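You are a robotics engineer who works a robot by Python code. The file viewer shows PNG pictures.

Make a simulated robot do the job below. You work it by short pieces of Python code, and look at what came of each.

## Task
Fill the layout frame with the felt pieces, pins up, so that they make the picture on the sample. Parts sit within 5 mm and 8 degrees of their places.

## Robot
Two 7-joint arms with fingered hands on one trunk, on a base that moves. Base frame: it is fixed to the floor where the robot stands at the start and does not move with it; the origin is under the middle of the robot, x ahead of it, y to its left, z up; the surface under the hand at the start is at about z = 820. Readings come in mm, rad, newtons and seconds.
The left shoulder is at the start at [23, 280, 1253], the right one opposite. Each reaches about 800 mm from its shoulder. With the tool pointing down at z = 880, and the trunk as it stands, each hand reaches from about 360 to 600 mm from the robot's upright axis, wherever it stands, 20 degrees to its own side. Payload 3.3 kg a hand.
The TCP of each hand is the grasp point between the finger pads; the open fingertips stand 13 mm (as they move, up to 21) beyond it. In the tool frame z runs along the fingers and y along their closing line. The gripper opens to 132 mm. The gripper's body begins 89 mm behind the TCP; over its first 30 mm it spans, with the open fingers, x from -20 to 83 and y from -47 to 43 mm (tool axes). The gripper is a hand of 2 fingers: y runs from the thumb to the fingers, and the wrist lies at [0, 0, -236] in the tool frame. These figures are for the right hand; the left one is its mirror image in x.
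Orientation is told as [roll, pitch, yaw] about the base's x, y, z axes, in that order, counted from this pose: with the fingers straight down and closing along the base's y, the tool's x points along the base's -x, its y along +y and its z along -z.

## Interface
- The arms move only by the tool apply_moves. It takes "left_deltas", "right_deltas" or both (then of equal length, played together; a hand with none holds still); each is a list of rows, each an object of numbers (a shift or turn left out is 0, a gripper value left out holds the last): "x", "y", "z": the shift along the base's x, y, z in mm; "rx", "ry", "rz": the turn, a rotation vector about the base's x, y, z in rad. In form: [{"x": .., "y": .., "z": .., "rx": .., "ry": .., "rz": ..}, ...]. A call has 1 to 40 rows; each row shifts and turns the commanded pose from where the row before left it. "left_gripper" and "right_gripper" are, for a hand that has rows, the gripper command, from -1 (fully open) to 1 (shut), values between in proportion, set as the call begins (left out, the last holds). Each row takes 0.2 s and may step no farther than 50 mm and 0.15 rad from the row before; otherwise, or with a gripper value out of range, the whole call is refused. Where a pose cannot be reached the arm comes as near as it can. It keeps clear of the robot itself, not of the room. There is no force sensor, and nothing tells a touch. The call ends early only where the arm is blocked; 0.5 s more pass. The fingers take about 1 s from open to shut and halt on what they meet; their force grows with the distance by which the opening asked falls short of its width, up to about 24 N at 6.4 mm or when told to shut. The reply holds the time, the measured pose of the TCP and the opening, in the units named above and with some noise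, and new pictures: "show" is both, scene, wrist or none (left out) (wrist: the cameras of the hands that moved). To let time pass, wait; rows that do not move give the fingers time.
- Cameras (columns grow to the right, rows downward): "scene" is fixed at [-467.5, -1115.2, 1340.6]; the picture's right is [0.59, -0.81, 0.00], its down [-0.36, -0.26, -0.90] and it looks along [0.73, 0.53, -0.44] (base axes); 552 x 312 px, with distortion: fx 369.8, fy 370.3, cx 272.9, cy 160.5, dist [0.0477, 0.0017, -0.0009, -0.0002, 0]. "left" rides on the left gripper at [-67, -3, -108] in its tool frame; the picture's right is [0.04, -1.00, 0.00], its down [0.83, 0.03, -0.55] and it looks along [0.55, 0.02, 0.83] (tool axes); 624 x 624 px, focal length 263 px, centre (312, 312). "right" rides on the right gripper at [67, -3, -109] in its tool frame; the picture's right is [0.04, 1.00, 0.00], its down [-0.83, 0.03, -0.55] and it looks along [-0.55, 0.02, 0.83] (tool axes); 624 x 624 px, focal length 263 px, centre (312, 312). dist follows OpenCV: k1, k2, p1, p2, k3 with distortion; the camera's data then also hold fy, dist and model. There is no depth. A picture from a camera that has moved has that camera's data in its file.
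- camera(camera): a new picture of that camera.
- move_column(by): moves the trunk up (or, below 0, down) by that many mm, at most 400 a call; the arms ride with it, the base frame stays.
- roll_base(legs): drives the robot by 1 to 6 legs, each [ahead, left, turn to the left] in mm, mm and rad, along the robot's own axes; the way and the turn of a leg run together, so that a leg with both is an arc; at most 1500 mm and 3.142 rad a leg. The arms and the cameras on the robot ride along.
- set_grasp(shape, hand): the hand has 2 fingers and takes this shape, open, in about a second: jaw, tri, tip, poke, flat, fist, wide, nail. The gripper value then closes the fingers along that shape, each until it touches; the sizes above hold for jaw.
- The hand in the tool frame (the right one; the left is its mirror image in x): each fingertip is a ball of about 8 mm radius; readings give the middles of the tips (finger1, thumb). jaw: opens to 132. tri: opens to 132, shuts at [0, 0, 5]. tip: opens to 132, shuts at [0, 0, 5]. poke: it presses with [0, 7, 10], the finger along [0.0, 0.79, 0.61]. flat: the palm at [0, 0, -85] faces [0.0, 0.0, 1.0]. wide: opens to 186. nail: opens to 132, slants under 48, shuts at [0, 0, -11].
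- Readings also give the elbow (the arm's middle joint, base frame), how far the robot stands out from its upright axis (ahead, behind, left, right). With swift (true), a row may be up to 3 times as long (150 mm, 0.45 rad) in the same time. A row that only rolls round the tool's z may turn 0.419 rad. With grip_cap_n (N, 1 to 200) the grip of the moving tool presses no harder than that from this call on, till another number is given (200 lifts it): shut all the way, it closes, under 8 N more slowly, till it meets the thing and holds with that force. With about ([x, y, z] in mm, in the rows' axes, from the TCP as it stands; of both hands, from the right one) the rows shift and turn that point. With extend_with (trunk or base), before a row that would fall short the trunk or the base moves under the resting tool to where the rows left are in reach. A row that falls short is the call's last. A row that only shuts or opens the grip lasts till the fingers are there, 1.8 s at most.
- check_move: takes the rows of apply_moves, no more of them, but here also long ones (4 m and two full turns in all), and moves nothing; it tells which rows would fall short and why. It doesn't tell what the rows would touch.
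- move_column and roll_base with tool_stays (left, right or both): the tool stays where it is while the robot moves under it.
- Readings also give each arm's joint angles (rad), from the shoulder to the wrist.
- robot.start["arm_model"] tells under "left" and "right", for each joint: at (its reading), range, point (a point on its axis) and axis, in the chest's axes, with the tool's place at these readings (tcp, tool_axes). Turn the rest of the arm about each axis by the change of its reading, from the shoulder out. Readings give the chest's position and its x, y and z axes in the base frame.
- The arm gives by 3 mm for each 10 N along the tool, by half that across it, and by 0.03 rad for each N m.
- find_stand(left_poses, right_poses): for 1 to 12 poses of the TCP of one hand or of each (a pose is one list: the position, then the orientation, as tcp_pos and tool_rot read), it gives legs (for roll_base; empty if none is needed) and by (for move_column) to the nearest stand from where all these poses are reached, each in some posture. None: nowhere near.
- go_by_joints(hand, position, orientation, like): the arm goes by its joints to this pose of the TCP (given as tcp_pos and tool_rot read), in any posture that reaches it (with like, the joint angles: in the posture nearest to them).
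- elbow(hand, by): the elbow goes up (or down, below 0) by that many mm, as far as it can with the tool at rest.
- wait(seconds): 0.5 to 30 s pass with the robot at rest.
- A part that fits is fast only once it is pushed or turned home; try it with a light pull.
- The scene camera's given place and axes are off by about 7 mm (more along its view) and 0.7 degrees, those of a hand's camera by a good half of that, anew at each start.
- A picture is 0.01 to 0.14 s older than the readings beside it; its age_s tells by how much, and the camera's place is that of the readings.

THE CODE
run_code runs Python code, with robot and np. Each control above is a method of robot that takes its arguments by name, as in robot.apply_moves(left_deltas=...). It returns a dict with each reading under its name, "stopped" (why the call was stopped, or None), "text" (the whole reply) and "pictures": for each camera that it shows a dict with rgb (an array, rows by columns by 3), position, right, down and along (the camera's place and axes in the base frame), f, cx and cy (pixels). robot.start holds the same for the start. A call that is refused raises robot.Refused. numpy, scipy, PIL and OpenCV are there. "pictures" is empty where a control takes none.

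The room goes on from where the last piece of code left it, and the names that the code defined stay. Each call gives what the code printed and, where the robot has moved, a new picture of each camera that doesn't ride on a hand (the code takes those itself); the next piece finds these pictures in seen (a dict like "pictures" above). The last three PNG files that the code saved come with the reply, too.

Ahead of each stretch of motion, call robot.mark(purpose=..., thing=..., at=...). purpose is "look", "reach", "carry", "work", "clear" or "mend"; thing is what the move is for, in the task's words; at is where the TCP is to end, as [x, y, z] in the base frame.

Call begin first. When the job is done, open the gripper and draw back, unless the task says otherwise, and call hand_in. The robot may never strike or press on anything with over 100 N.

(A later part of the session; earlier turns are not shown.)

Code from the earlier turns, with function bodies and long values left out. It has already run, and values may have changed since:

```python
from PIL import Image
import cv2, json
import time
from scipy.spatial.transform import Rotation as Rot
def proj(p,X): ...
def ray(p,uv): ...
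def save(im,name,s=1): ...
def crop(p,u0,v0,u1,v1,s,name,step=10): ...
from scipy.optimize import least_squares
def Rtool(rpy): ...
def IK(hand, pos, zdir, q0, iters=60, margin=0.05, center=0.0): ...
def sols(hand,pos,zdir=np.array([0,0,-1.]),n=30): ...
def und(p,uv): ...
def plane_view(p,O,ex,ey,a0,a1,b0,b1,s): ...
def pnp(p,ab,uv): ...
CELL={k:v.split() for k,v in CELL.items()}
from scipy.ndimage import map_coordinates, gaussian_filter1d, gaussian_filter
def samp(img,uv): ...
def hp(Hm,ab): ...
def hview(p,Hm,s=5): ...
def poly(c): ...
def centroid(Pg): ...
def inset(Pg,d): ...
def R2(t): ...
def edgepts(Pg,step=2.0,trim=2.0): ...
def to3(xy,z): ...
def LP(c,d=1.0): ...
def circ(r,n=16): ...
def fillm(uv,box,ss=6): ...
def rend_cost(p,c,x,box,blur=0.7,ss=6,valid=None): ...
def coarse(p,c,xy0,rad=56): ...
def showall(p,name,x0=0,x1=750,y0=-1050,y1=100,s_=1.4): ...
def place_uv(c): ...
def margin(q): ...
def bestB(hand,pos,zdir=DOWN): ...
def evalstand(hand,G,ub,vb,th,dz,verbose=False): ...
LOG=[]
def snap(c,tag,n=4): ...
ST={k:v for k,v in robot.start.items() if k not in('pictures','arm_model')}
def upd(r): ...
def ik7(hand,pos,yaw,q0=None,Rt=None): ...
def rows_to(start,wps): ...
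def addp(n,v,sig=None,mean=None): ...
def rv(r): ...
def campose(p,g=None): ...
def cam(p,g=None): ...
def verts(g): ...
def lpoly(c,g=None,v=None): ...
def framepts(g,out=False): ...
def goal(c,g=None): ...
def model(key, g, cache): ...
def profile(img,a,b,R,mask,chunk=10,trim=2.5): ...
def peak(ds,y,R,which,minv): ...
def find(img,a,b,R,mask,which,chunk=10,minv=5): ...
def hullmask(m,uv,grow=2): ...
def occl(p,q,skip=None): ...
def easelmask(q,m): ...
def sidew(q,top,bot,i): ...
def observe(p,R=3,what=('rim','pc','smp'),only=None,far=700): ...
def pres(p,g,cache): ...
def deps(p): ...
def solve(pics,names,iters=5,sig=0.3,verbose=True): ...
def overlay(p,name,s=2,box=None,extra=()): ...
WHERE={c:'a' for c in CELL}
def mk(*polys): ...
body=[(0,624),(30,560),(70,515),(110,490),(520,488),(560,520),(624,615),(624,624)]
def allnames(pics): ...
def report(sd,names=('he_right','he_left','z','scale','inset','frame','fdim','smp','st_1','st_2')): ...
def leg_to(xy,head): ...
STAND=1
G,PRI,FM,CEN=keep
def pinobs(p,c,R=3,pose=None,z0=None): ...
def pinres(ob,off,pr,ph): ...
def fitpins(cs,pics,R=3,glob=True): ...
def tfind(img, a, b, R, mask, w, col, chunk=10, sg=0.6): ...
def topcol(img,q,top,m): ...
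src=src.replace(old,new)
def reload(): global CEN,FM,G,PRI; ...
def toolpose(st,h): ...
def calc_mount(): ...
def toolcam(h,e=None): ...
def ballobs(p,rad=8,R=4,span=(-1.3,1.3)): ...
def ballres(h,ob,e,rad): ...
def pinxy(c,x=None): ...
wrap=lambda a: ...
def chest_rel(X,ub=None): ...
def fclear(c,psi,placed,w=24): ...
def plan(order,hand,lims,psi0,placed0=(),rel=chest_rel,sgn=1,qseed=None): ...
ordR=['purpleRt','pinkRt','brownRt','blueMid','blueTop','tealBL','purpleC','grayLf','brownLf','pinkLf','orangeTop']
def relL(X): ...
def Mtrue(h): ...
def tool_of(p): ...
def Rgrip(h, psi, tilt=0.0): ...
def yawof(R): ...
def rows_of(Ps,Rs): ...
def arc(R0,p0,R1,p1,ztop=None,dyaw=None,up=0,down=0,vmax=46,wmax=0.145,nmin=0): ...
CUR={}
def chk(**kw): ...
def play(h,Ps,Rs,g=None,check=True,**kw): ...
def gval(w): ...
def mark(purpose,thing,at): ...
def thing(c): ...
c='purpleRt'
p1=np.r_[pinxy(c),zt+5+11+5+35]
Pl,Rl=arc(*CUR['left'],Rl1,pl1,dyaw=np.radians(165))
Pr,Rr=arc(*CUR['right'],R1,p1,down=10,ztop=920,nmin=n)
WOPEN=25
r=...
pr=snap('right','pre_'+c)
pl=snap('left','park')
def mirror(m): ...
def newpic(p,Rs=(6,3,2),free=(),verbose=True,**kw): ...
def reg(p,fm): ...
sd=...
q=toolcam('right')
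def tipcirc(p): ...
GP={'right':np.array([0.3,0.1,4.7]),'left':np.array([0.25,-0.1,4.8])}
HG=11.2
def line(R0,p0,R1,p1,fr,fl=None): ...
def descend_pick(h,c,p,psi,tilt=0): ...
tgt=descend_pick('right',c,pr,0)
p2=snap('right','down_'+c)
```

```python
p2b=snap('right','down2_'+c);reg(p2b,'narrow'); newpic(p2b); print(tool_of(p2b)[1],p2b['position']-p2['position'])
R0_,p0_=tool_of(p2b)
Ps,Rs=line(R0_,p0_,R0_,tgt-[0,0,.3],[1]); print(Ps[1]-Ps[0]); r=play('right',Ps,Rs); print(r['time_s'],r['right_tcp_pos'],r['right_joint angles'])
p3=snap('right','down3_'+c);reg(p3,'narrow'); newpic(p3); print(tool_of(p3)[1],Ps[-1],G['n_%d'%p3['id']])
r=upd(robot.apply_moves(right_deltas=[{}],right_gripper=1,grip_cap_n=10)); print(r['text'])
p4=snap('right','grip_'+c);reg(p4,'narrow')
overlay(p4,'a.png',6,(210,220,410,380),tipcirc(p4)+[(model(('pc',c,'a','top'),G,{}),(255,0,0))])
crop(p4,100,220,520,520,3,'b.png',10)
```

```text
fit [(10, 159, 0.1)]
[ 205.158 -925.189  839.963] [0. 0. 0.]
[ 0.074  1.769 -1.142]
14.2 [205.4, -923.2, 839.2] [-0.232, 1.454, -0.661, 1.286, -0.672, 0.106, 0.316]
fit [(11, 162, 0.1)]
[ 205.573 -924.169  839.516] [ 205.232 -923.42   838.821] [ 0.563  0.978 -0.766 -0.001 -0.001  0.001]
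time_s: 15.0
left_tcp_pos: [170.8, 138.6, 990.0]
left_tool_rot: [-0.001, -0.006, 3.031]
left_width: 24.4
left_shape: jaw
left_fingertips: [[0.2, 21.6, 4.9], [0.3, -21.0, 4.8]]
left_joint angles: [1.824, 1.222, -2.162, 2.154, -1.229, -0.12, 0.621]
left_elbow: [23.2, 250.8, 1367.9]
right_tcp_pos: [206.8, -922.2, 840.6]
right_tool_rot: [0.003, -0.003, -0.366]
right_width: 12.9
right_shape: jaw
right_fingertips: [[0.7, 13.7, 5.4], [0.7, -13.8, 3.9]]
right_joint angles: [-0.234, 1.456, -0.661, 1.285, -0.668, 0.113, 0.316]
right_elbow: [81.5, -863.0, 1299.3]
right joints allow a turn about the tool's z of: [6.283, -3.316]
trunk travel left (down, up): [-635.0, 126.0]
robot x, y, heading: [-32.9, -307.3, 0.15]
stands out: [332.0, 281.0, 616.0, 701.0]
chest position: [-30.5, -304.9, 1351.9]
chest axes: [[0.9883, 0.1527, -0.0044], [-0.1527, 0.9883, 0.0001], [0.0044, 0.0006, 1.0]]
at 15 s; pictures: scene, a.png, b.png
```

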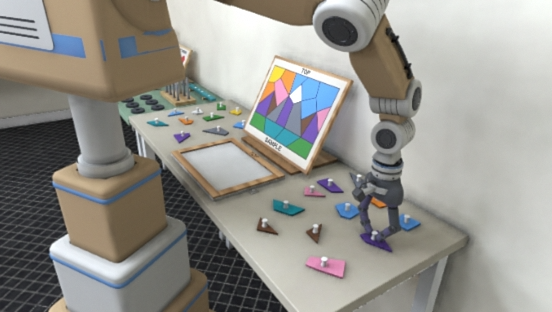

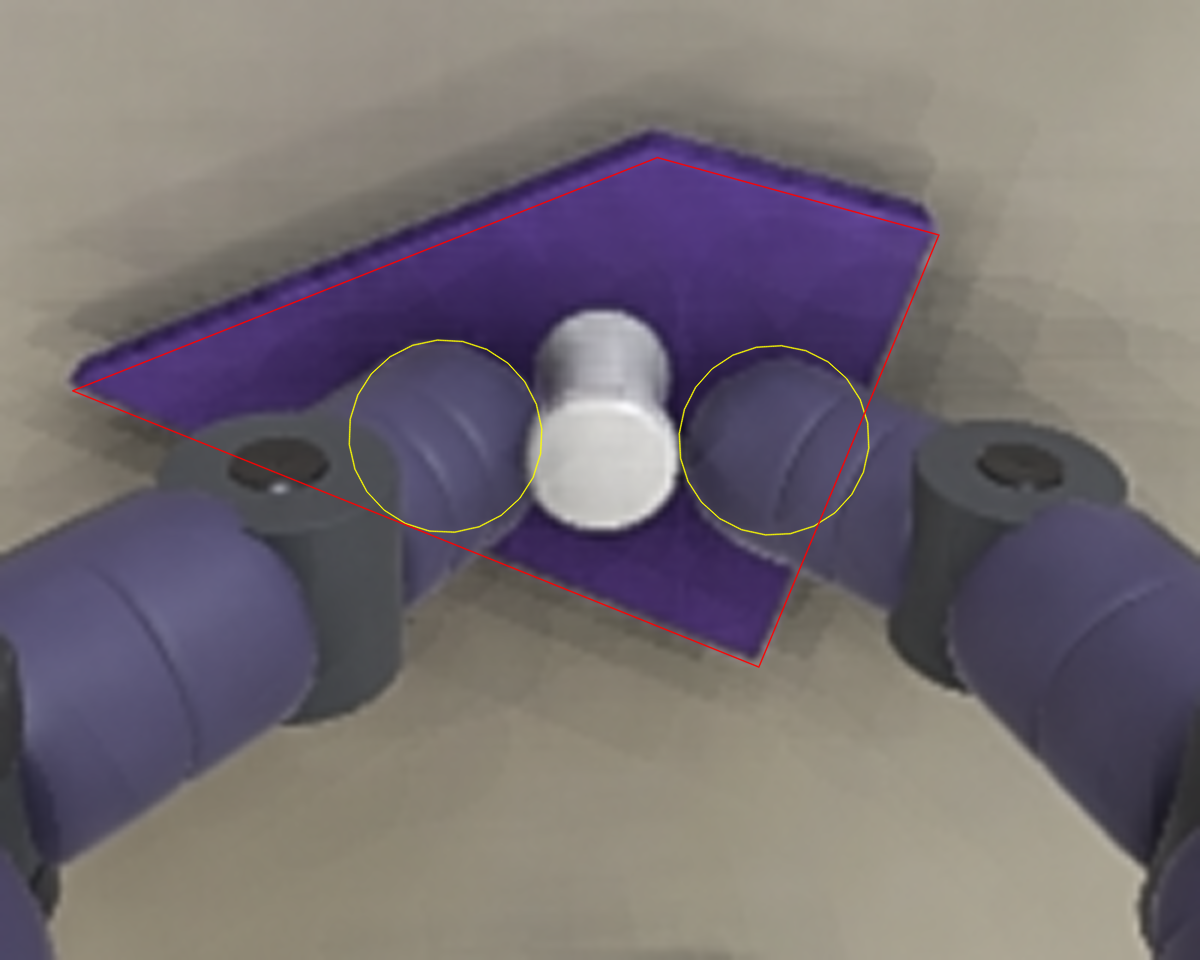

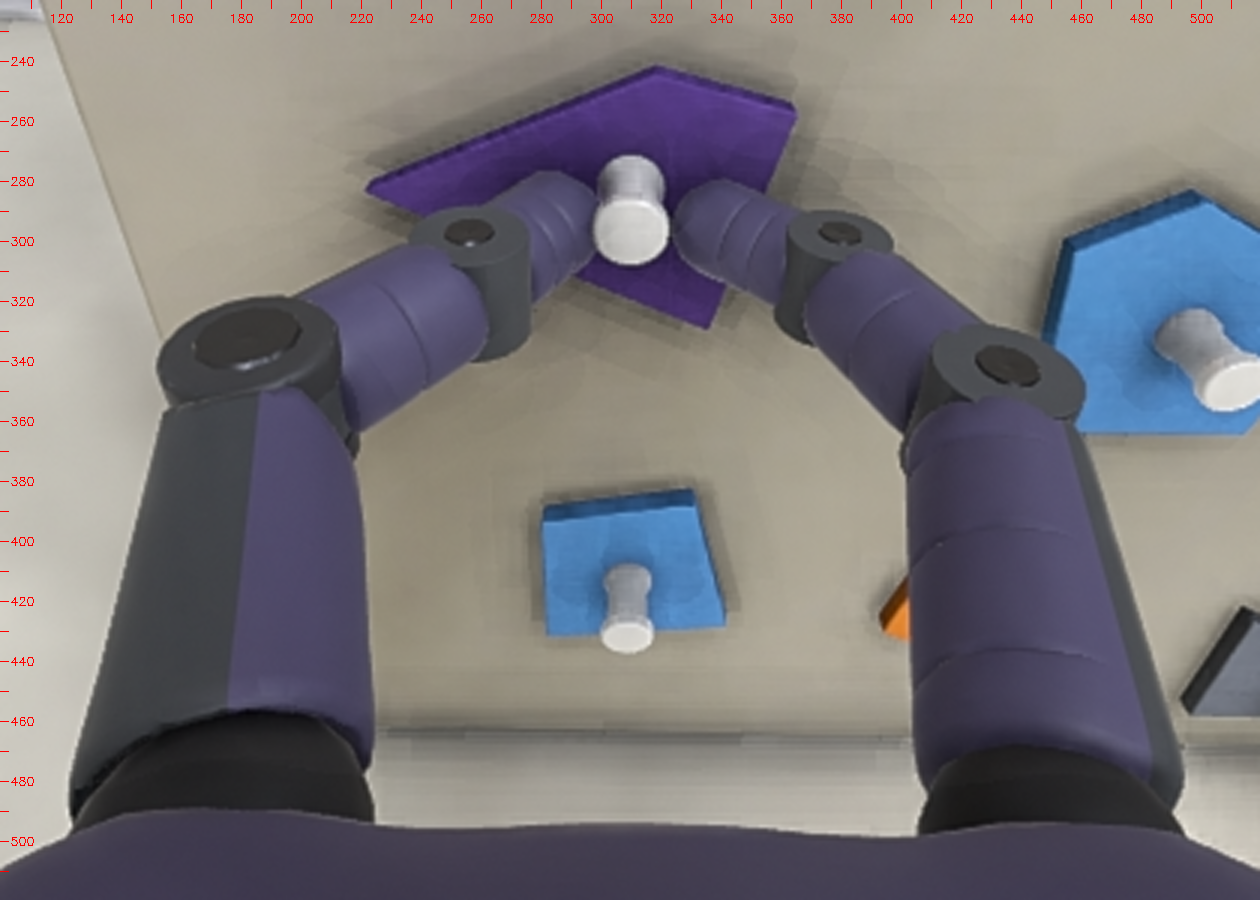

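```python
FM['right','closed']=mk(body,[(120,500),(122,480),(153,356),(151,338),(168,320),(200,317),(235,300),(242,288),(262,286),(276,276),(292,277),(300,288),(298,306),(277,320),(277,333),(262,341),(220,364),(224,400),(226,470),(226,500)],
  [(405,500),(403,465),(399,370),(360,332),(357,321),(329,310),(323,295),(332,280),(346,278),(368,290),(388,289),(398,299),(398,307),(426,327),(448,329),(463,345),(461,365),(496,480),(498,500)])
FM['left','closed']=mirror(FM['right','closed'])
src4=r'''
def heldpts(c,T,lev=0.):
    R,t=T; return to3(lpoly(c)-G['pin_'+c],lev)@R.T+t     # origin: foot of the pin on the felt's top
def heldmask(p,c,T,grow=2):
    q=cam(p); m=np.zeros((624,624),np.uint8); hullmask(m,proj(q,np.r_[heldpts(c,T),heldpts(c,T,-G['z'][1])]),grow)
    hullmask(m,proj(q,np.r_[to3(circ(7),0),to3(circ(7.5),18)]@T[0].T+T[1]),1); return m
def fitheld(p,c,T0,Rs=(6,3,1.5),sig=(3,3,1.0,.03,.03,.2),pin=True):
    """pose of the held piece in the world; T0 is also the prior"""
    q=cam(p); img=p['rgb'].astype(np.float32); x=np.zeros(6); mkT=lambda x:(rv(x[3:])@T0[0],T0[1]+x[:3]); Lp=to3(lpoly(c)-G['pin_'+c],0); th=G['z'][1]
    for R in Rs:
        T=mkT(x); top=heldpts(c,T); bot=heldpts(c,T,-th); m=FM[p['cam'],p['fm']].copy()
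        hullmask(m,proj(q,np.r_[to3(circ(6.5),0),to3(circ(7.2),17.5)]@T[0].T+T[1]),1); m=m>0; ob=[]; uvs=[]
        for i in range(len(top)):
            j=(i+1)%len(top); a,b,w=sidew(q,top,bot,i); e=(b-a)/np.linalg.norm(b-a); nin=np.array([e[1],-e[0]])
            ins=a+np.linspace(.15,.85,15)[:,None]*(b-a)+nin*(R+2); ins=ins[~m[ins[:,1].round().astype(int),ins[:,0].round().astype(int)]]
            col=np.median(samp(img,ins),0) if len(ins)>2 else topcol(img,q,top,m)
            if R>2 or w>0.5: uv=tfind(img,b,a,R,m,w,col,8)
            else: uv=find(img,b,a,R,m,'max',8)
            if len(uv): ob.append((i,j,0.,np.c_[und(p,uv),np.ones(len(uv))])); uvs.append(uv)
        po=[]
        if pin and R<=3:
            d=q['position']-T[1]; d=T[0].T@d; az=np.arctan2(d[1],d[0]); fm=FM[p['cam'],p['fm']]
            for a in az+np.pi+np.linspace(-.9,.9,9):
                L=np.r_[G['pr'][1]*np.cos(a),G['pr'][1]*np.sin(a),G['ph'][0]]; u,u2=proj(q,np.array([L,L*[1.1,1.1,1]])@T[0].T+T[1]); n=(u2-u)/np.linalg.norm(u2-u); ds=np.arange(-R-2,R+2.01,.25)
                dd=peak(ds,-gaussian_filter1d(samp(img,u+ds[:,None]*n).mean(1),1.5,order=1,mode='nearest')*4,R,'max',8)
                if dd is not None: po.append((L,u+dd*n,n))
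        Rc,tc=campose(p)
        def res(x):
            R_,t_=mkT(x); X=((Lp@R_.T+t_)-tc)@Rc; r=[]
            for i,j,lv,xn in ob:
                l=np.cross(X[i],X[j]); r.append(xn@l/np.hypot(l[0],l[1])*p['f'])
            if po: r.append(((proj(q,np.array([o[0] for o in po])@R_.T+t_)-np.array([o[1] for o in po]))*np.array([o[2] for o in po])).sum(1)*.3)
            return np.concatenate(r)
        def full(x):
            r=res(x)/.25; return np.r_[np.sign(r)*np.sqrt(2.25*np.log1p(r*r/2.25)) if R<=3 else r/3,x/np.array(sig)]
        s=least_squares(full,x,x_scale=[1,1,1,.02,.02,.02]); x=s.x
    sd=np.sqrt(np.diag(np.linalg.inv(s.jac.T@s.jac))); p['heldobs']=np.concatenate(uvs)
    return mkT(x),dict(n=len(p['heldobs']),edges=[(o[0],len(o[3])) for o in ob],med=round(float(np.median(np.abs(res(x)))),2),dx=x,sd=sd)
def Tflat(c,x,z): return (rv(np.array([0,0,x[2]])),np.r_[pinxy(c,x),z])
def compose(A,B): return (A[0]@B[0],A[0]@B[1]+A[1])
def inv(A): return (A[0].T,-A[0].T@A[1])
def tiltof(T): return np.degrees([-T[0][1,2],T[0][0,2]])
def yawp(T): return np.arctan2(T[0][1,0]-T[0][0,1],T[0][0,0]+T[0][1,1])
def showheld(p,c,T,name,s=5,box=(190,190,450,390),more=()):
    overlay(p,name,s,box,[(heldpts(c,T),(255,255,0)),(to3(circ(G['pr'][1]),G['ph'][0])@T[0].T+T[1],(255,255,0))]+list(more))
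    im=np.array(Image.open(name)).copy()
    for uv in (p['heldobs']-box[:2]+.5)*s-.5: cv2.circle(im,tuple(uv.round().astype(int)),2,(0,255,255),-1)
    save(im,name)
'''
exec(src4)
p4['fm']='closed'; p4['where'][c]=None; T0=Tflat(c,G['a_'+c],G['z'][0]+G['z'][1]); p4['heldmask']=heldmask(p4,c,T0,6)
newpic(p4); print(tool_of(p4)[1],G['n_%d'%p4['id']])
T,info=fitheld(p4,c,T0); print(info,tiltof(T)); INH=compose(inv(tool_of(p4)),T); print(INH[1])
showheld(p4,c,T,'a.png')
p5=snap('right','grip2_'+c); LOG.pop(); print(np.abs(p5['rgb']-p4['rgb']).max(),p5['position']-p4['position']); crop(p5,210,220,410,380,6,'b.png',10)
```

```text
fit [(12, 124, 0.08)]
[ 206.699 -923.16   839.542] [ 0.955 -0.17  -0.027 -0.    -0.    -0.   ]
{'n': 30, 'edges': [(0, 4), (1, 6), (2, 13), (3, 7)], 'med': 0.04, 'dx': array([-0.077, -0.231,  0.424,  0.005,  0.   ,  0.003]), 'sd': array([0.118, 0.062, 0.258, 0.007, 0.005, 0.003])} [0.302 0.017]
[ 1.566 -0.925 15.896]
4.5 [0. 0. 0.]
at 15 s; pictures: a.png, b.png
```

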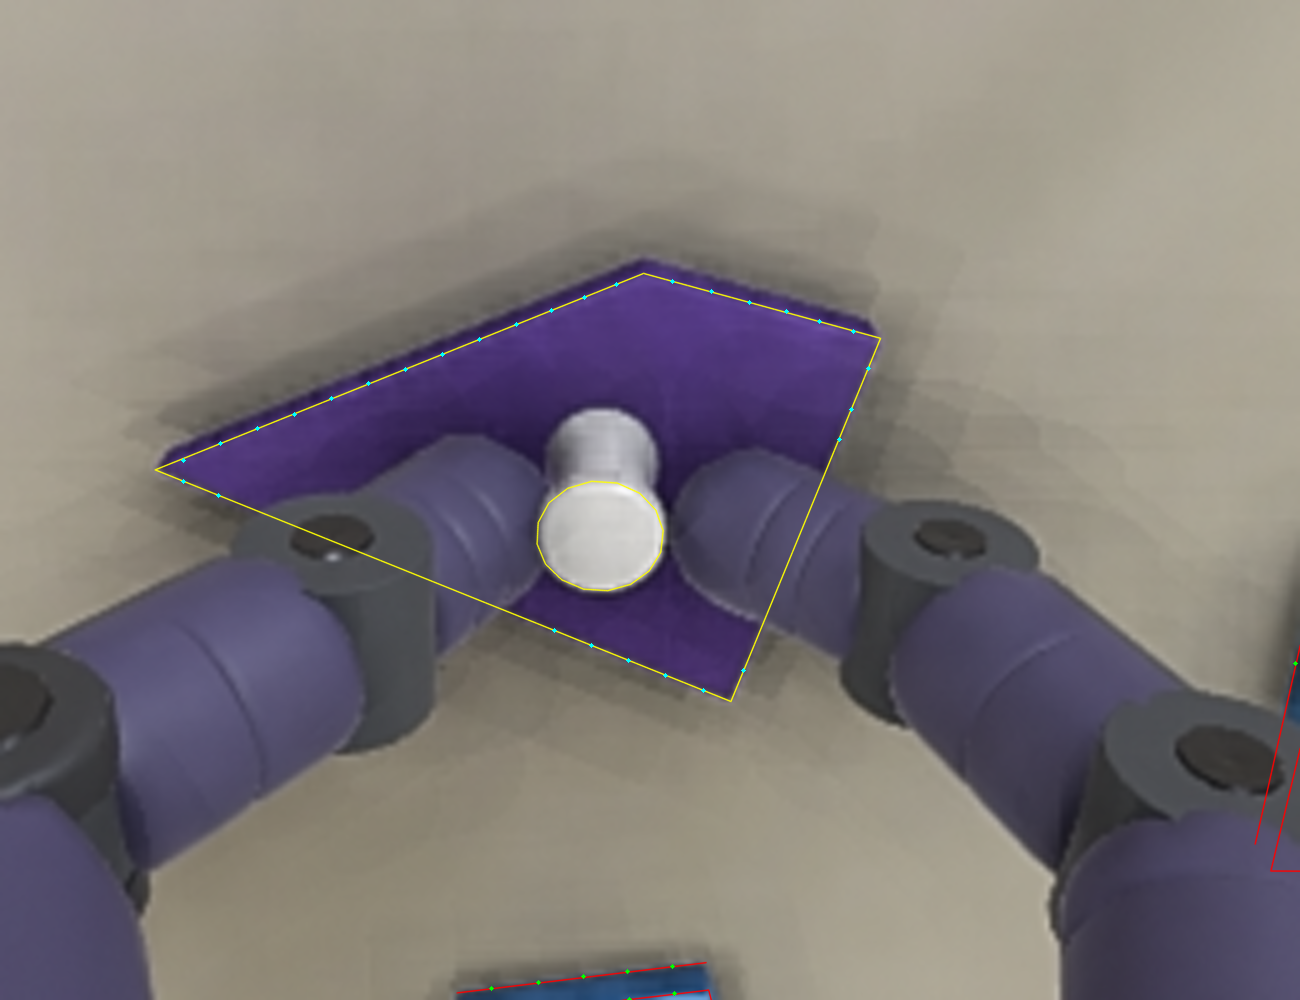

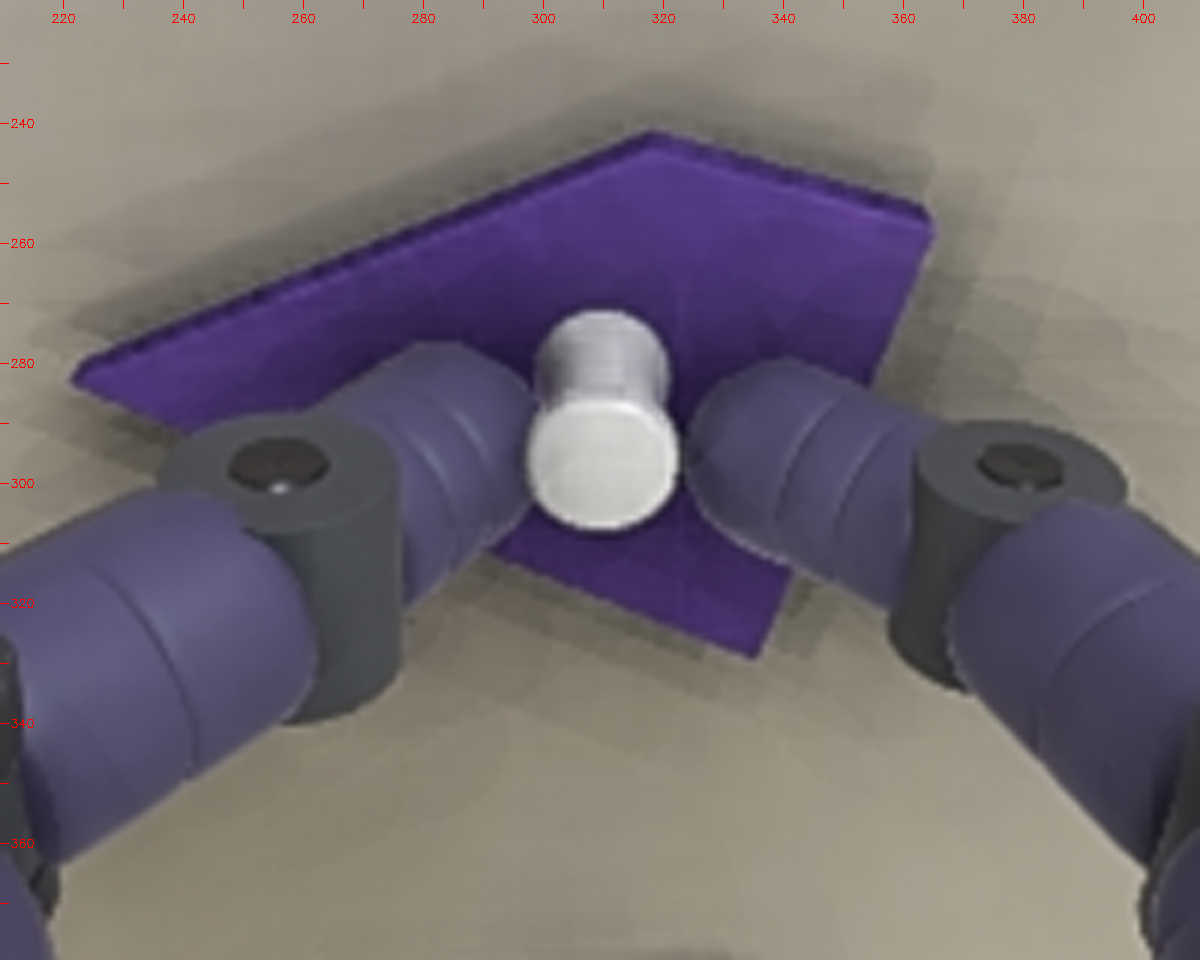

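```python
src5=r'''
ADJ=[]  # (cell, edge index, other cell or 'rim', t0, t1 along the edge)
def build_adj():
    ADJ.clear(); v=verts(G)
    for c in CELL:
        Pg=np.array([v[k] for k in CELL[c]])
        for i in range(len(Pg)):
            a,b=Pg[i],Pg[(i+1)%len(Pg)]; L=np.linalg.norm(b-a); e=(b-a)/L; n=np.array([e[1],-e[0]]); own=[]
            ts=np.linspace(1.5,L-1.5,40)
            for t in ts:
                x=a+e*t+n*.9; o='rim' if not(0<x[0]<270 and 0<x[1]<180) else next((d for d in CELL if d!=c and cv2.pointPolygonTest(np.array([v[k] for k in CELL[d]],np.float32),tuple(map(float,x)),False)>=0),None); own.append(o)
            for o in set(own):
                tt=ts[[k==o for k in own]]
                if o is not None and tt.max()-tt.min()>6: ADJ.append((c,i,o,(tt.min()-1.5)/L,(tt.max()+1.5)/L))
def wpoly(c,x): return lpoly(c)@R2(x[2]).T+x[:2]
def sepgap(A,B):
    best=-1e9
    for X,Y in ((A,B),(B,A)):
        X=cv2.convexHull(X.astype(np.float32),returnPoints=True)[:,0].astype(float); e=np.roll(X,-1,0)-X; e/=np.linalg.norm(e,axis=1)[:,None]; n=np.c_[e[:,1],-e[:,0]]
        best=max(best,((Y@n.T).min(0)-(X*n).sum(1)).max())
    return best
def rimgap(A):
    x,y,t=G['frame']; L=(A-[x,y])@R2(t); return (G['fdim'][:2]/2-np.abs(L)).min()
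def gaps(c,x,lim=4):
    A=wpoly(c,x); g={'rim':rimgap(A)}
    for o,ep in WHERE.items():
        if o!=c and ep not in('a',None): g[o]=sepgap(A,wpoly(o,G[ep+'_'+o]))
    return {k:round(float(v),2) for k,v in g.items() if v<lim}
def dev(c,x):
    g=goal(c); return np.r_[R2(-g[2])@(x[:2]-g[:2]),wrap(x[2]-g[2])]
def undev(c,d):
    g=goal(c); return np.r_[g[:2]+R2(g[2])@d[:2],g[2]+d[2]]
def devs(c,x): d=dev(c,x); return np.round([d[0],d[1],np.degrees(d[2])],2)
def planlayout(order,want):
    """small shifts of the pieces still to come, so that closed-in ones get the most room"""
    todo=[c for c in order if WHERE[c] in('a',None)]; ix={c:3*i for i,c in enumerate(todo)}; A=[];b=[];ins=G['inset'][0]; v=verts(G)
    rg=(G['fdim'][:2]-np.array([270,180])*G['scale'])/2+ins; rank={c:i for i,c in enumerate(order)}; rank['rim']=-1; inf=[]
    for c,i,o,t0,t1 in ADJ:
        if c not in ix or rank[o]>rank[c]: continue
        Pg=np.array([v[k] for k in CELL[c]])*G['scale']; a,b_=Pg[i],Pg[(i+1)%len(Pg)]; e=(b_-a)/np.linalg.norm(b_-a); n=np.array([-e[1],e[0]])
        for t in (t0,t1):
            x=a+(b_-a)*t; row=np.zeros(3*len(todo)); jac=lambda k:np.r_[n,n@[-(x-CEN[k])[1],(x-CEN[k])[0]]]
            row[ix[c]:ix[c]+3]=jac(c); g0=np.abs(n)@rg if o=='rim' else 2*ins
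            if o in ix: row[ix[o]:ix[o]+3]-=jac(o)
            elif o!='rim': g0-=jac(o)@dev(o,G[WHERE[o]+'_'+o])
            A.append(row); b.append(g0); inf.append((c,o))
    A=np.array(A);b=np.array(b); w=np.array([want[c] for c,o in inf])
    reg_=np.tile([.12,.12,30],len(todo))
    s=least_squares(lambda x:np.r_[np.exp(np.clip(-(A@x+b-w)/0.6,-20,8)/2),reg_*x,3*np.minimum(A@x+b-.35,0)*3],np.zeros(3*len(todo)),x_scale=np.tile([1,1,.02],len(todo))); g=A@s.x+b
    return {c:s.x[ix[c]:ix[c]+3] for c in todo},{c:round(min(gg for gg,(k,o) in zip(g,inf) if k==c),2) for c in todo if any(k==c for k,o in inf)}
'''
exec(src5); build_adj()
ordL=['blueTri','white','grayC','tealBR','greenBR','blueTR','yellow','orangeLf','purpleLf','greenBL']
ORDER=ordR+ordL
WANT={c:0.0 for c in ordR}; WANT.update(blueTop=.3,orangeTop=.3,blueTri=1.5,white=1.5,grayC=1.2,tealBR=1.2,greenBR=1.5,blueTR=1.5,yellow=1.0,orangeLf=1.0,purpleLf=1.0,greenBL=1.5)
WHERE[c]=None
D,mg=planlayout(ORDER,WANT)
for k in ORDER: print(k,np.round([D[k][0],D[k][1],np.degrees(D[k][2])],2),mg.get(k))
```

```text
purpleRt [-0.01  1.    0.11] 1.36
pinkRt [ 0.86 -0.86  0.02] 0.53
brownRt [0.4  0.6  0.11] 0.6
blueMid [-0.23 -0.29  0.13] 0.8
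blueTop [-0.04 -0.01  0.02] 1.22
tealBL [ 0.11  0.29 -0.04] 1.95
purpleC [-1.11 -0.41  0.12] 0.35
grayLf [-0.34 -0.25  0.12] 0.35
brownLf [ 0.86  0.4  -0.04] 0.45
pinkLf [ 0.41 -0.01 -0.13] 0.41
orangeTop [-0.87  0.04 -0.23] 0.45
blueTri [-0.76  0.31 -0.09] 1.2
white [-0.57  0.08  0.03] 1.35
grayC [-0.47 -0.19  0.4 ] 1.25
tealBR [-0.12 -0.19  0.35] 1.01
greenBR [-0.09 -0.21  0.24] 1.26
blueTR [ 0.2   0.16 -0.01] 1.2
yellow [-0.56  0.39  0.25] 0.75
orangeLf [-0.17 -0.3  -0.01] 1.22
purpleLf [ 0.7   0.55 -0.05] 1.2
greenBL [ 0.09 -0.23 -0.11] 1.36
at 15 s; pictures: none, as the robot has not moved
```

```python
def level(T,k=0.5):
    y=yawp(T); Rz=rv(np.array([0,0,y])); w=Rot.from_matrix(T[0]@Rz.T).as_rotvec(); return (rv(w*k)@Rz,T[1])
def zseat(): return G['z'][0]+G['z'][2]+G['z'][1]
def carry(h,c,p,T,dyaw,xg,hov=10.5):
    Tt=tool_of(p); inh=compose(inv(Tt),T); R1,p1=compose(Tflat(c,xg,zseat()+hov),inv(compose(inv(Tt),level(T,0.))))
    mark('carry',thing(c),p1-[0,0,hov])
    Ps,Rs=arc(*Tt,R1,p1,ztop=p1[2]+42,dyaw=np.radians(dyaw),up=30,down=22); play(h,Ps,Rs); return inh
def look_held(h,c,inh,tag):
    p=snap(h,tag+'_'+c); reg(p,'closed'); p['where'][c]=None
    T0=compose(tool_of(p),inh); p['heldmask']=heldmask(p,c,T0,8); newpic(p,(5,2.5,1.5),verbose=False)
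    T0=compose(tool_of(p),inh); T,info=fitheld(p,c,T0,sig=(2,2,.4,.02,.02,.2)); p['T']=T; p['held']=c
    x=np.r_[0,0,yawp(T)]; x[:2]=T[1][:2]-R2(x[2])@G['pin_'+c]; low=heldpts(c,T,-G['z'][1])[:,2]-G['z'][0]-G['z'][2]
    print(tag,'t',ST['time_s'],'w',ST[h+'_width'],'dev',devs(c,x),'bottom over floor %.1f..%.1f'%(low.min(),low.max()),'tilt',np.round(tiltof(T),1),'gaps',gaps(c,x),'| fit',info['n'],info['med'],np.round(info['dx'][:3],2),np.round(np.degrees(info['dx'][3:]),1),'cam',len(pres(p,G,{})),round(float(np.median(np.abs(pres(p,G,{})))),2))
    return p,T,x
xg=undev(c,D[c]); inh=carry('right',c,p4,T,103,xg); print(ST['right_joint angles'],ST['right_width'],ST['right_fingertips'])
p,T,x=look_held('right',c,inh,'hover'); print('aim',devs(c,xg),tool_of(p)[1]-CUR['right'][1],G['n_%d'%p['id']])
showheld(p,c,T,'a.png',2,(0,0,624,624),[(to3(wpoly(c,xg),zseat()),(0,0,255))]); showheld(p,c,T,'b.png')
```

```text
[0.96, 0.698, -1.773, 2.115, -1.265, -0.707, 0.075] 5.8 [[-0.9, 9.4, 5.3], [0.3, -11.5, 4.1]]
hover t 19.5 w 5.8 dev [ 4.3  -0.89  3.11] bottom over floor 7.0..8.4 tilt [-1.5 -0.3] gaps {'rim': -4.24} | fit 24 0.09 [-1.48 -1.15 -0.12] [-1.8 -0.5  3. ] cam 87 0.15
aim [-0.01  1.    0.11] [-1.722 -2.405 -2.435] [-0.084  0.015  0.366  0.001 -0.    -0.001]
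at 20 s; pictures: scene, a.png, b.png
```

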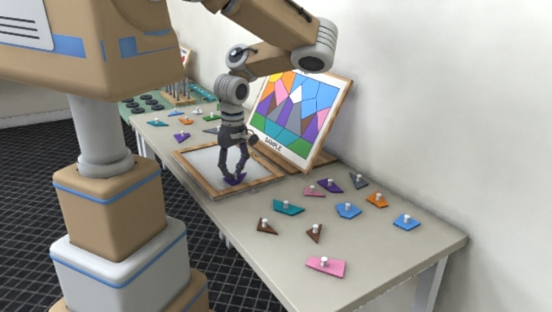

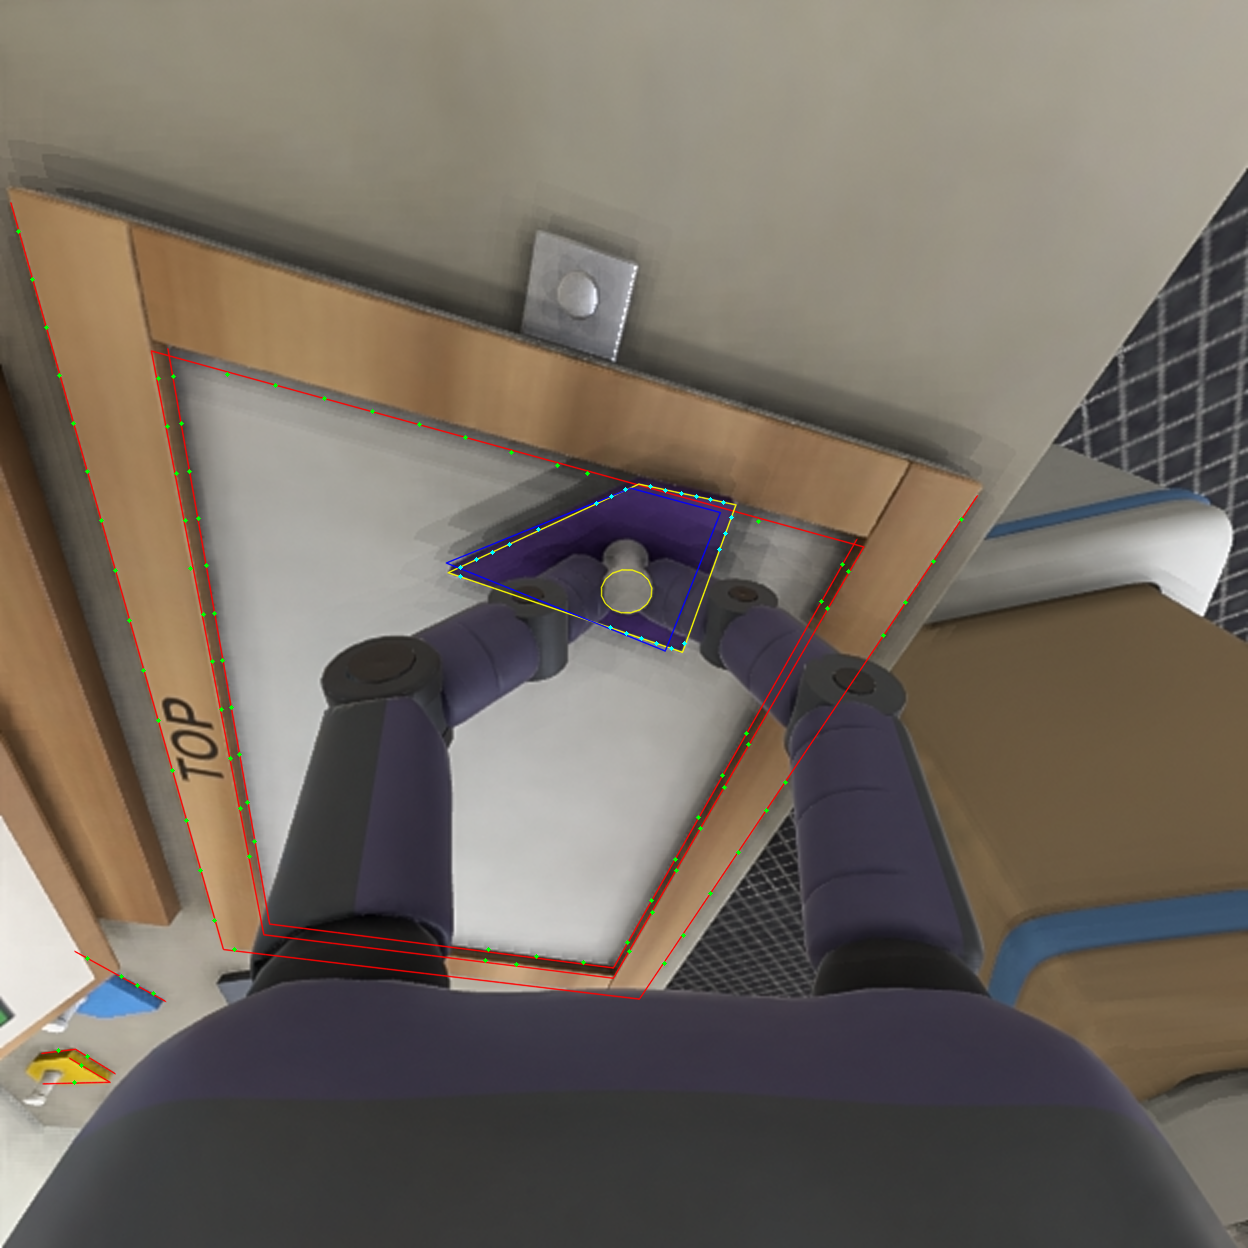

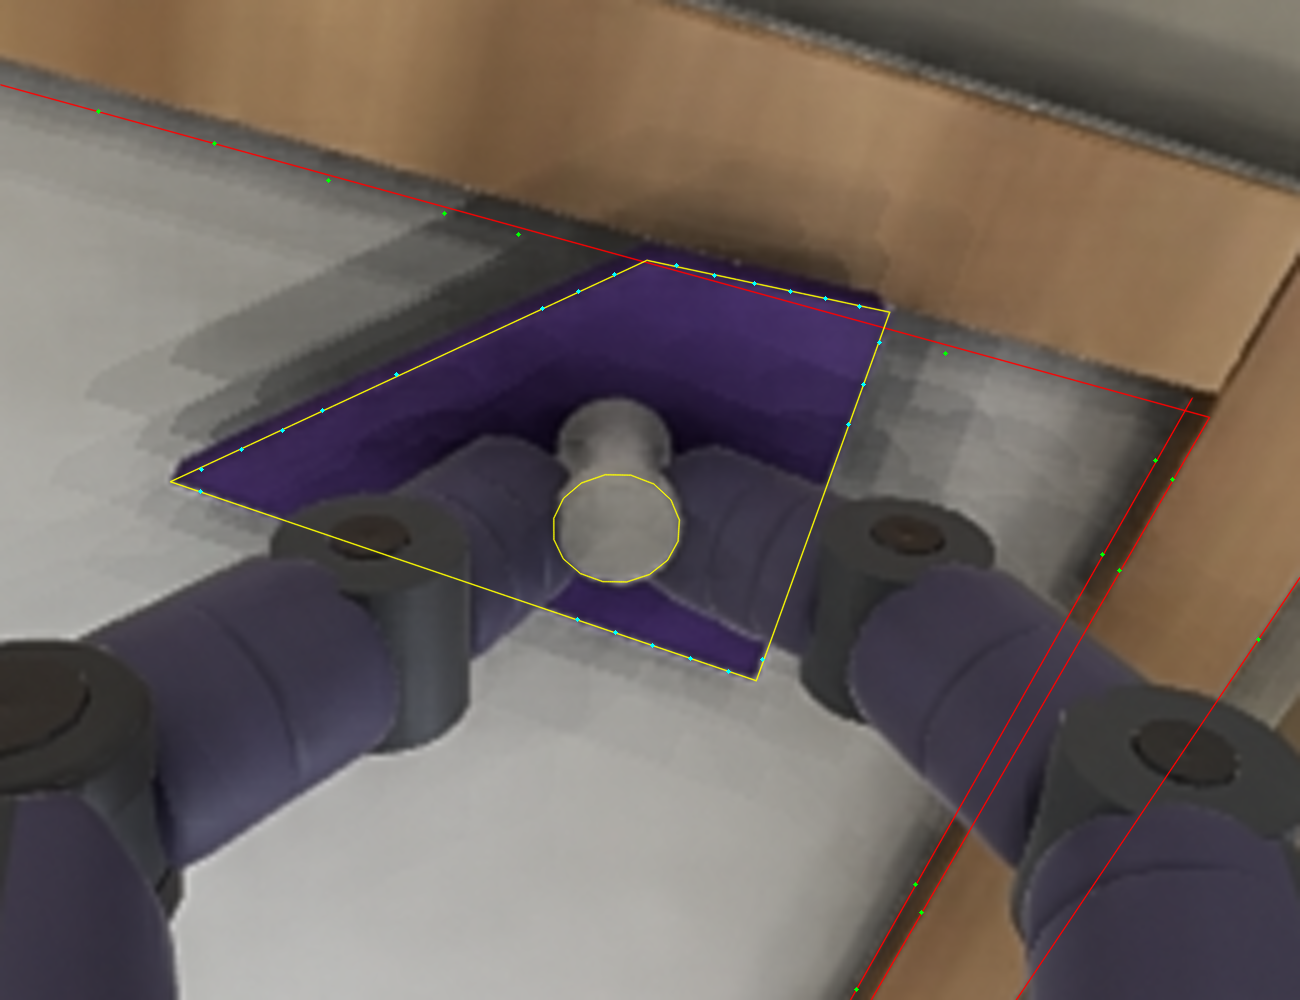

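```python
src=src.replace("def ed(Pg,i,Rr,which,chunk=10):","wood=np.repeat(img[...,:1]-img[...,2:],3,2)\n    def ed(Pg,i,Rr,which,chunk=10,im=None):").replace("return find(img,a,b,Rr,m,which,chunk)","return find(img if im is None else im,a,b,Rr,m,which,chunk)")
src=src.replace("if d>0: add(('rim','in'),i,j,ed(ti,i,R,'last' if filled else 'max',25),1)","if d>0: add(('rim','in'),i,j,ed(ti,i,R,'last' if filled else 'max',20,wood if R>2 else None),1)")
src=src.replace("add(('rim','out'),i,j,ed(to,i,R,'max',25),1)","add(('rim','out'),i,j,ed(to,i,R,'max',25,wood if R>2 else None),1)")
reload()
PRI['n_%d'%p['id']]=(np.zeros(6),np.array([2,2,.7,.001,.001,.001])); newpic(p,(8,4,2.5,1.5)); print(G['n_%d'%p['id']]); PRI['n_%d'%p['id']]=(np.zeros(6),np.array([.7,.7,.7,.001,.001,.001]))
LOG[10]['obs']=[]
def bundle(pics=None,R=1.8,it=2,show=True):
    pics=[q for q in (LOG if pics is None else pics) if q.get('obs')]
    sd=solve(pics,allnames(pics),it,verbose=False)
    for q in pics:
        if not q.get('frozen'): observe(q,R)
    sd=solve(pics,allnames(pics),it,verbose=show)
    if show: report(sd)
    return sd
t0=time.time(); bundle(); print(time.time()-t0)
for q in LOG: print(q['id'],q['cam'],G['n_%d'%q['id']])
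print(fitpins([k for k in CELL],LOG,2),G['pr'],G['ph'])
T,info=fitheld(p,c,compose(tool_of(p),inh),sig=(2,2,.6,.03,.03,.2)); print(info,tiltof(T))
showheld(p,c,T,'a.png',2,(0,0,624,624),[(to3(wpoly(c,xg),zseat()),(0,0,255))]); showheld(p,c,T,'b.png')
```

```text
fit [(13, 93, 0.09)]
[ 0.873  2.415  0.388  0.001  0.    -0.001]
fit [(0, 92, 0.05), (1, 316, 0.05), (2, 303, 0.06), (3, 104, 0.07), (4, 290, 0.06), (5, 248, 0.06), (6, 160, 0.06), (7, 173, 0.07), (8, 81, 0.05), (9, 158, 0.07), (11, 162, 0.07), (12, 122, 0.06), (13, 93, 0.08)]
he_right [-0.249  1.494 -1.653  0.005  0.005 -0.004] +- [0.411 0.551 0.771 0.001 0.001 0.001]
he_left [ 2.445  1.145 -2.997 -0.006 -0.003  0.001] +- [0.461 0.605 0.798 0.001 0.001 0.001]
z [817.576   5.204   8.014  13.197] +- [0.896 0.032 0.126 0.108]
scale [1.001 0.999] +- [0.003 0.003]
inset [0.558] +- [0.054]
frame [ 265.948 -426.768   -1.939] +- [0.512 0.486 0.001]
fdim [272.016 181.903  21.603] +- [0.236 0.167 0.049]
smp [ 493.838 -337.885  865.725    0.709   -1.036   -1.724    1.22     1.225] +- [0.562 0.536 0.905 0.001 0.001 0.001 0.001 0.001]
st_1 [ 0.875 -0.538 -0.018  0.     0.    -0.001] +- [0.503 0.49  0.252 0.    0.    0.001]
9.730547666549683
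0 left [-0.434 -0.096 -0.275  0.     0.    -0.   ]
1 right [-0.05   0.323 -0.812  0.001  0.     0.001]
2 right [-0.26   0.242  0.408 -0.     0.     0.   ]
3 left [ 0.658 -0.124  0.486 -0.001 -0.     0.   ]
4 right [-0.129  0.101  0.336 -0.     0.    -0.   ]
5 right [ 0.26  -0.817 -0.049 -0.001  0.001 -0.   ]
6 left [-0.112 -0.22  -0.291  0.001  0.    -0.   ]
7 right [-0.421 -0.124  0.526  0.001  0.     0.   ]
8 left [ 0.11  -0.317  0.116 -0.001 -0.     0.   ]
9 right [-0.936  0.386  0.162  0.001  0.    -0.001]
10 right [-0.782  0.851  0.127  0.001 -0.    -0.001]
11 right [ 0.405  0.523 -0.74  -0.001 -0.001  0.001]
12 right [ 0.733 -0.593 -0.052 -0.    -0.    -0.   ]
13 right [ 0.391  0.897  0.233  0.     0.    -0.001]
{'tealBL': ([-0.5, -2.0], 35, 0.15), 'tealBR': ([-1.8, -1.1], 92, 0.12), 'purpleLf': ([-5.2, -2.2], 114, 0.14), 'brownLf': ([-0.8, -0.3], 22, 0.18), 'grayLf': ([-0.2, 0.3], 127, 0.26), 'purpleC': ([0.5, 1.9], 59, 0.11), 'grayC': ([-4.2, 4.6], 109, 0.14), 'brownRt': ([-1.1, 0.0], 76, 0.34), 'purpleRt': ([3.4, -1.4], 121, 0.25), 'pinkRt': ([-0.0, 0.1], 30, 0.19), 'orangeLf': ([1.5, 3.5], 65, 0.19), 'blueMid': ([-0.3, 0.3], 132, 0.22), 'blueTR': ([-1.5, -3.0], 75, 0.16), 'blueTop': ([-1.8, 1.2], 133, 0.16), 'blueTri': ([-0.1, 0.1], 56, 0.21), 'orangeTop': ([-4.0, 1.8], 22, 0.15), 'yellow': ([4.9, -2.4], 22, 0.46)} [5.461 6.155] [17.045]
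{'n': 24, 'edges': [(0, 4), (1, 6), (2, 8), (3, 6)], 'med': 0.08, 'dx': array([-0.847, -0.488, -0.368, -0.034, -0.011,  0.053]), 'sd': array([0.071, 0.131, 0.286, 0.005, 0.008, 0.004])} [-1.759 -0.356]
at 20 s; pictures: a.png, b.png
```

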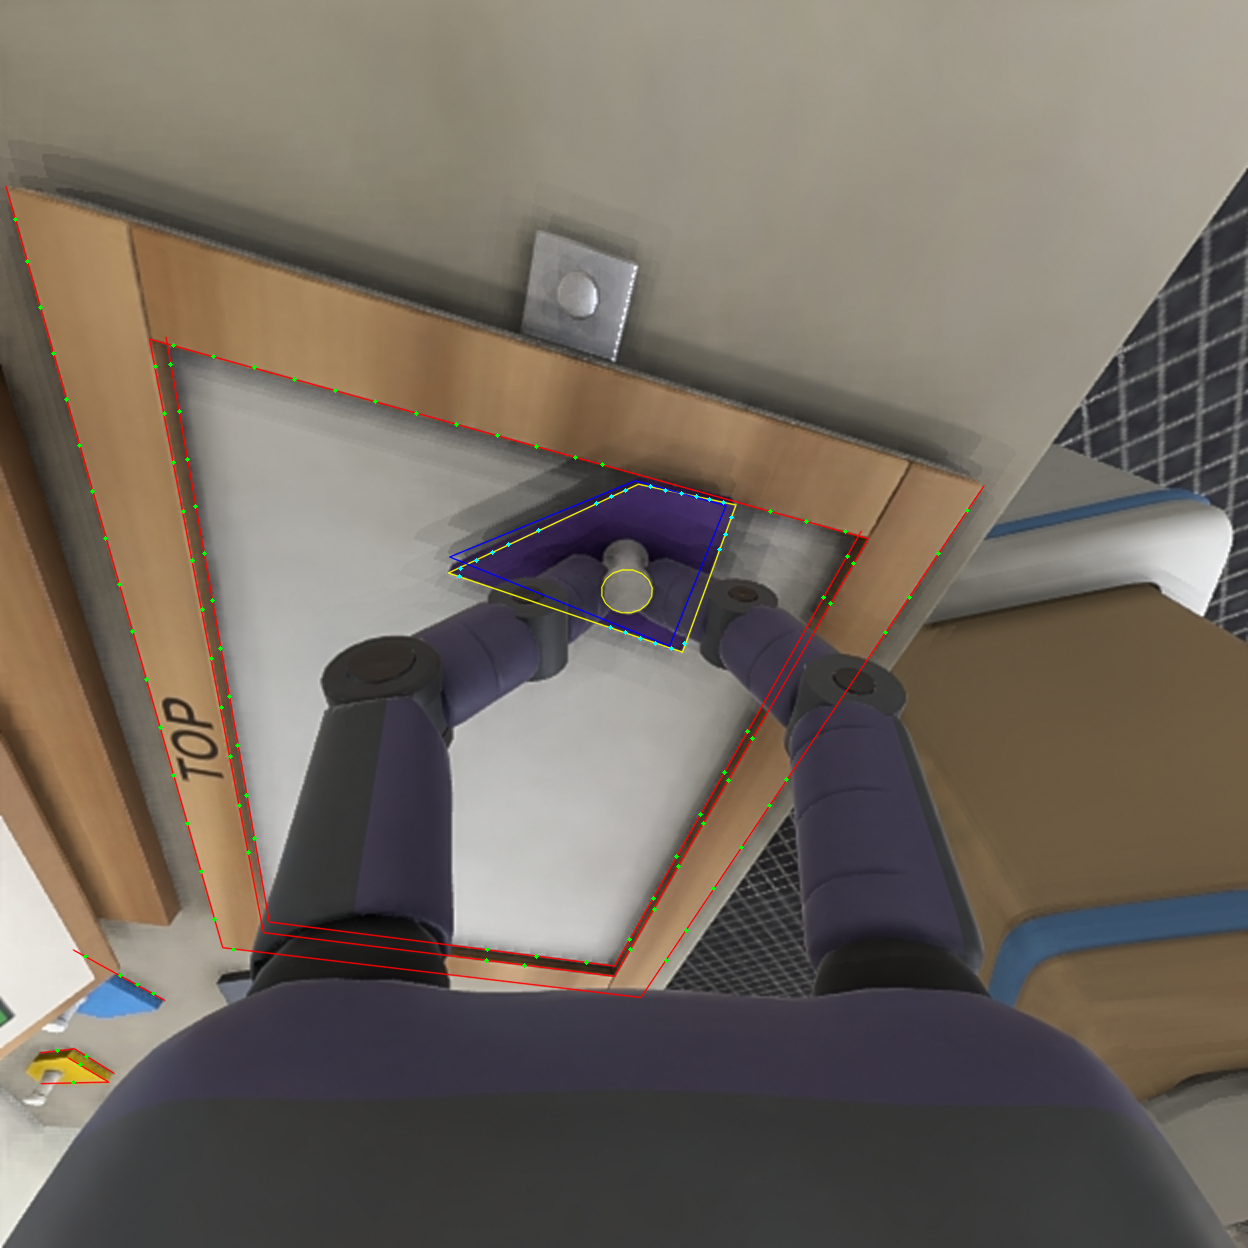

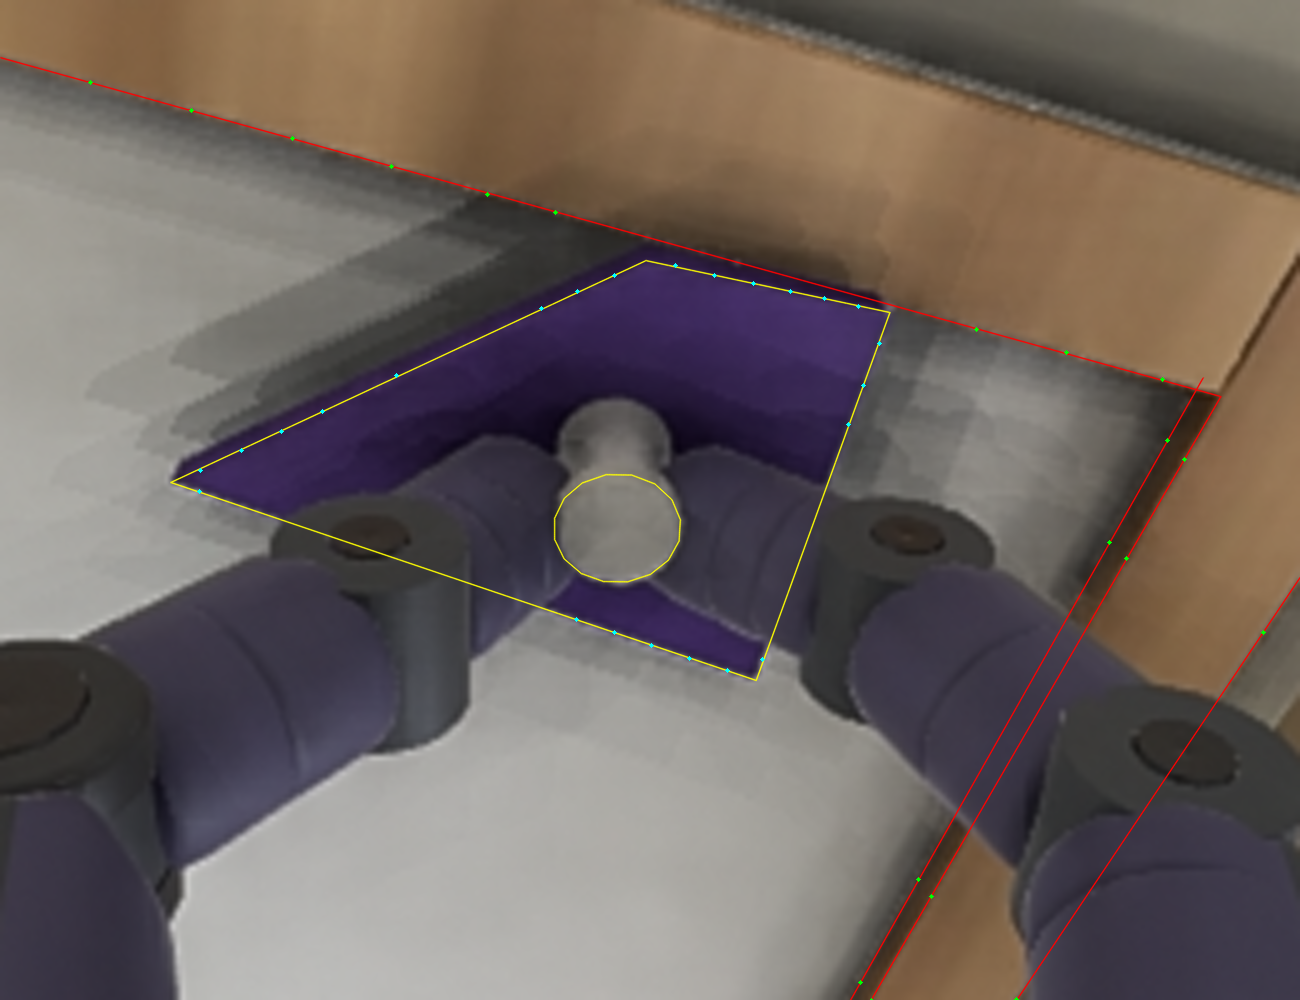

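```python
def moveheld(h,c,p,T,xg,zb,fr=(1,),fl=None,lev=True,add=np.zeros(3)):
    """bring the held piece to xg with its underside zb over the frame's floor"""
    Tt=tool_of(p); Tl=T if (lev and np.linalg.norm(tiltof(T))>0.8) else level(T,0.)
    R1,p1=compose(Tflat(c,xg,zseat()+zb),inv(compose(inv(Tt),Tl))); p1=p1+add
    Ps,Rs=line(*Tt,R1,p1,fr,fl); play(h,Ps,Rs); print('  cmd',np.round(p1-Tt[1],2),np.round(np.degrees(Rot.from_matrix(R1@Tt[0].T).as_rotvec()),2)); return compose(inv(Tt),T)
def err(h,p):
    R,t=tool_of(p); print('  err',np.round(t-CUR[h][1],2),np.round(np.degrees(Rot.from_matrix(R@CUR[h][0].T).as_rotvec()),2),ST[h+'_joint angles'])
def look_held(h,c,inh,tag):
    p=snap(h,tag+'_'+c); reg(p,'closed'); p['where'][c]=None
    T0=compose(tool_of(p),inh); p['heldmask']=heldmask(p,c,T0,8); newpic(p,(6,3,1.5),verbose=False)
    T0=compose(tool_of(p),inh); T,info=fitheld(p,c,T0,sig=(2,2,.5,.03,.03,.2)); p['T']=T; p['held']=c
    x=np.r_[0,0,yawp(T)]; x[:2]=T[1][:2]-R2(x[2])@G['pin_'+c]; low=heldpts(c,T,-G['z'][1])[:,2]-G['z'][0]-G['z'][2]
    print(tag,'t',ST['time_s'],'w',ST[h+'_width'],'dev',devs(c,x),'bottom over floor %.1f..%.1f'%(low.min(),low.max()),'tilt',np.round(tiltof(T),1),'gaps',gaps(c,x),'| fit',info['n'],info['med'],np.round(info['dx'][:3],2),np.round(np.degrees(info['dx'][3:]),1),'cam',len(pres(p,G,{})),round(float(np.median(np.abs(pres(p,G,{})))),2))
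    err(h,p); return p,T,x
D,mg=planlayout(ORDER,WANT); xg=undev(c,D[c]); print('aim',devs(c,xg))
inh=moveheld('right',c,p,T,xg,7.0,(.6,1)); p,T,x=look_held('right',c,inh,'gate')
showheld(p,c,T,'b.png')
```

```text
aim [-0.04  1.03  0.11]
  cmd [ 2.47  0.58 -0.88] [ 1.77  0.31 -2.98]
gate t 20.2 w 5.8 dev [0.69 1.99 0.15] bottom over floor 6.4..6.9 tilt [-0.5 -0.2] gaps {'rim': 0.63} | fit 29 0.08 [ 0.02 -0.02  0.05] [-0.2 -0.2 -0.1] cam 94 0.1
  err [ 0.61 -0.94 -0.34] [-0.25  0.01  0.15] [0.948, 0.738, -1.756, 2.108, -1.211, -0.693, 0.044]
at 20 s; pictures: scene, b.png
```

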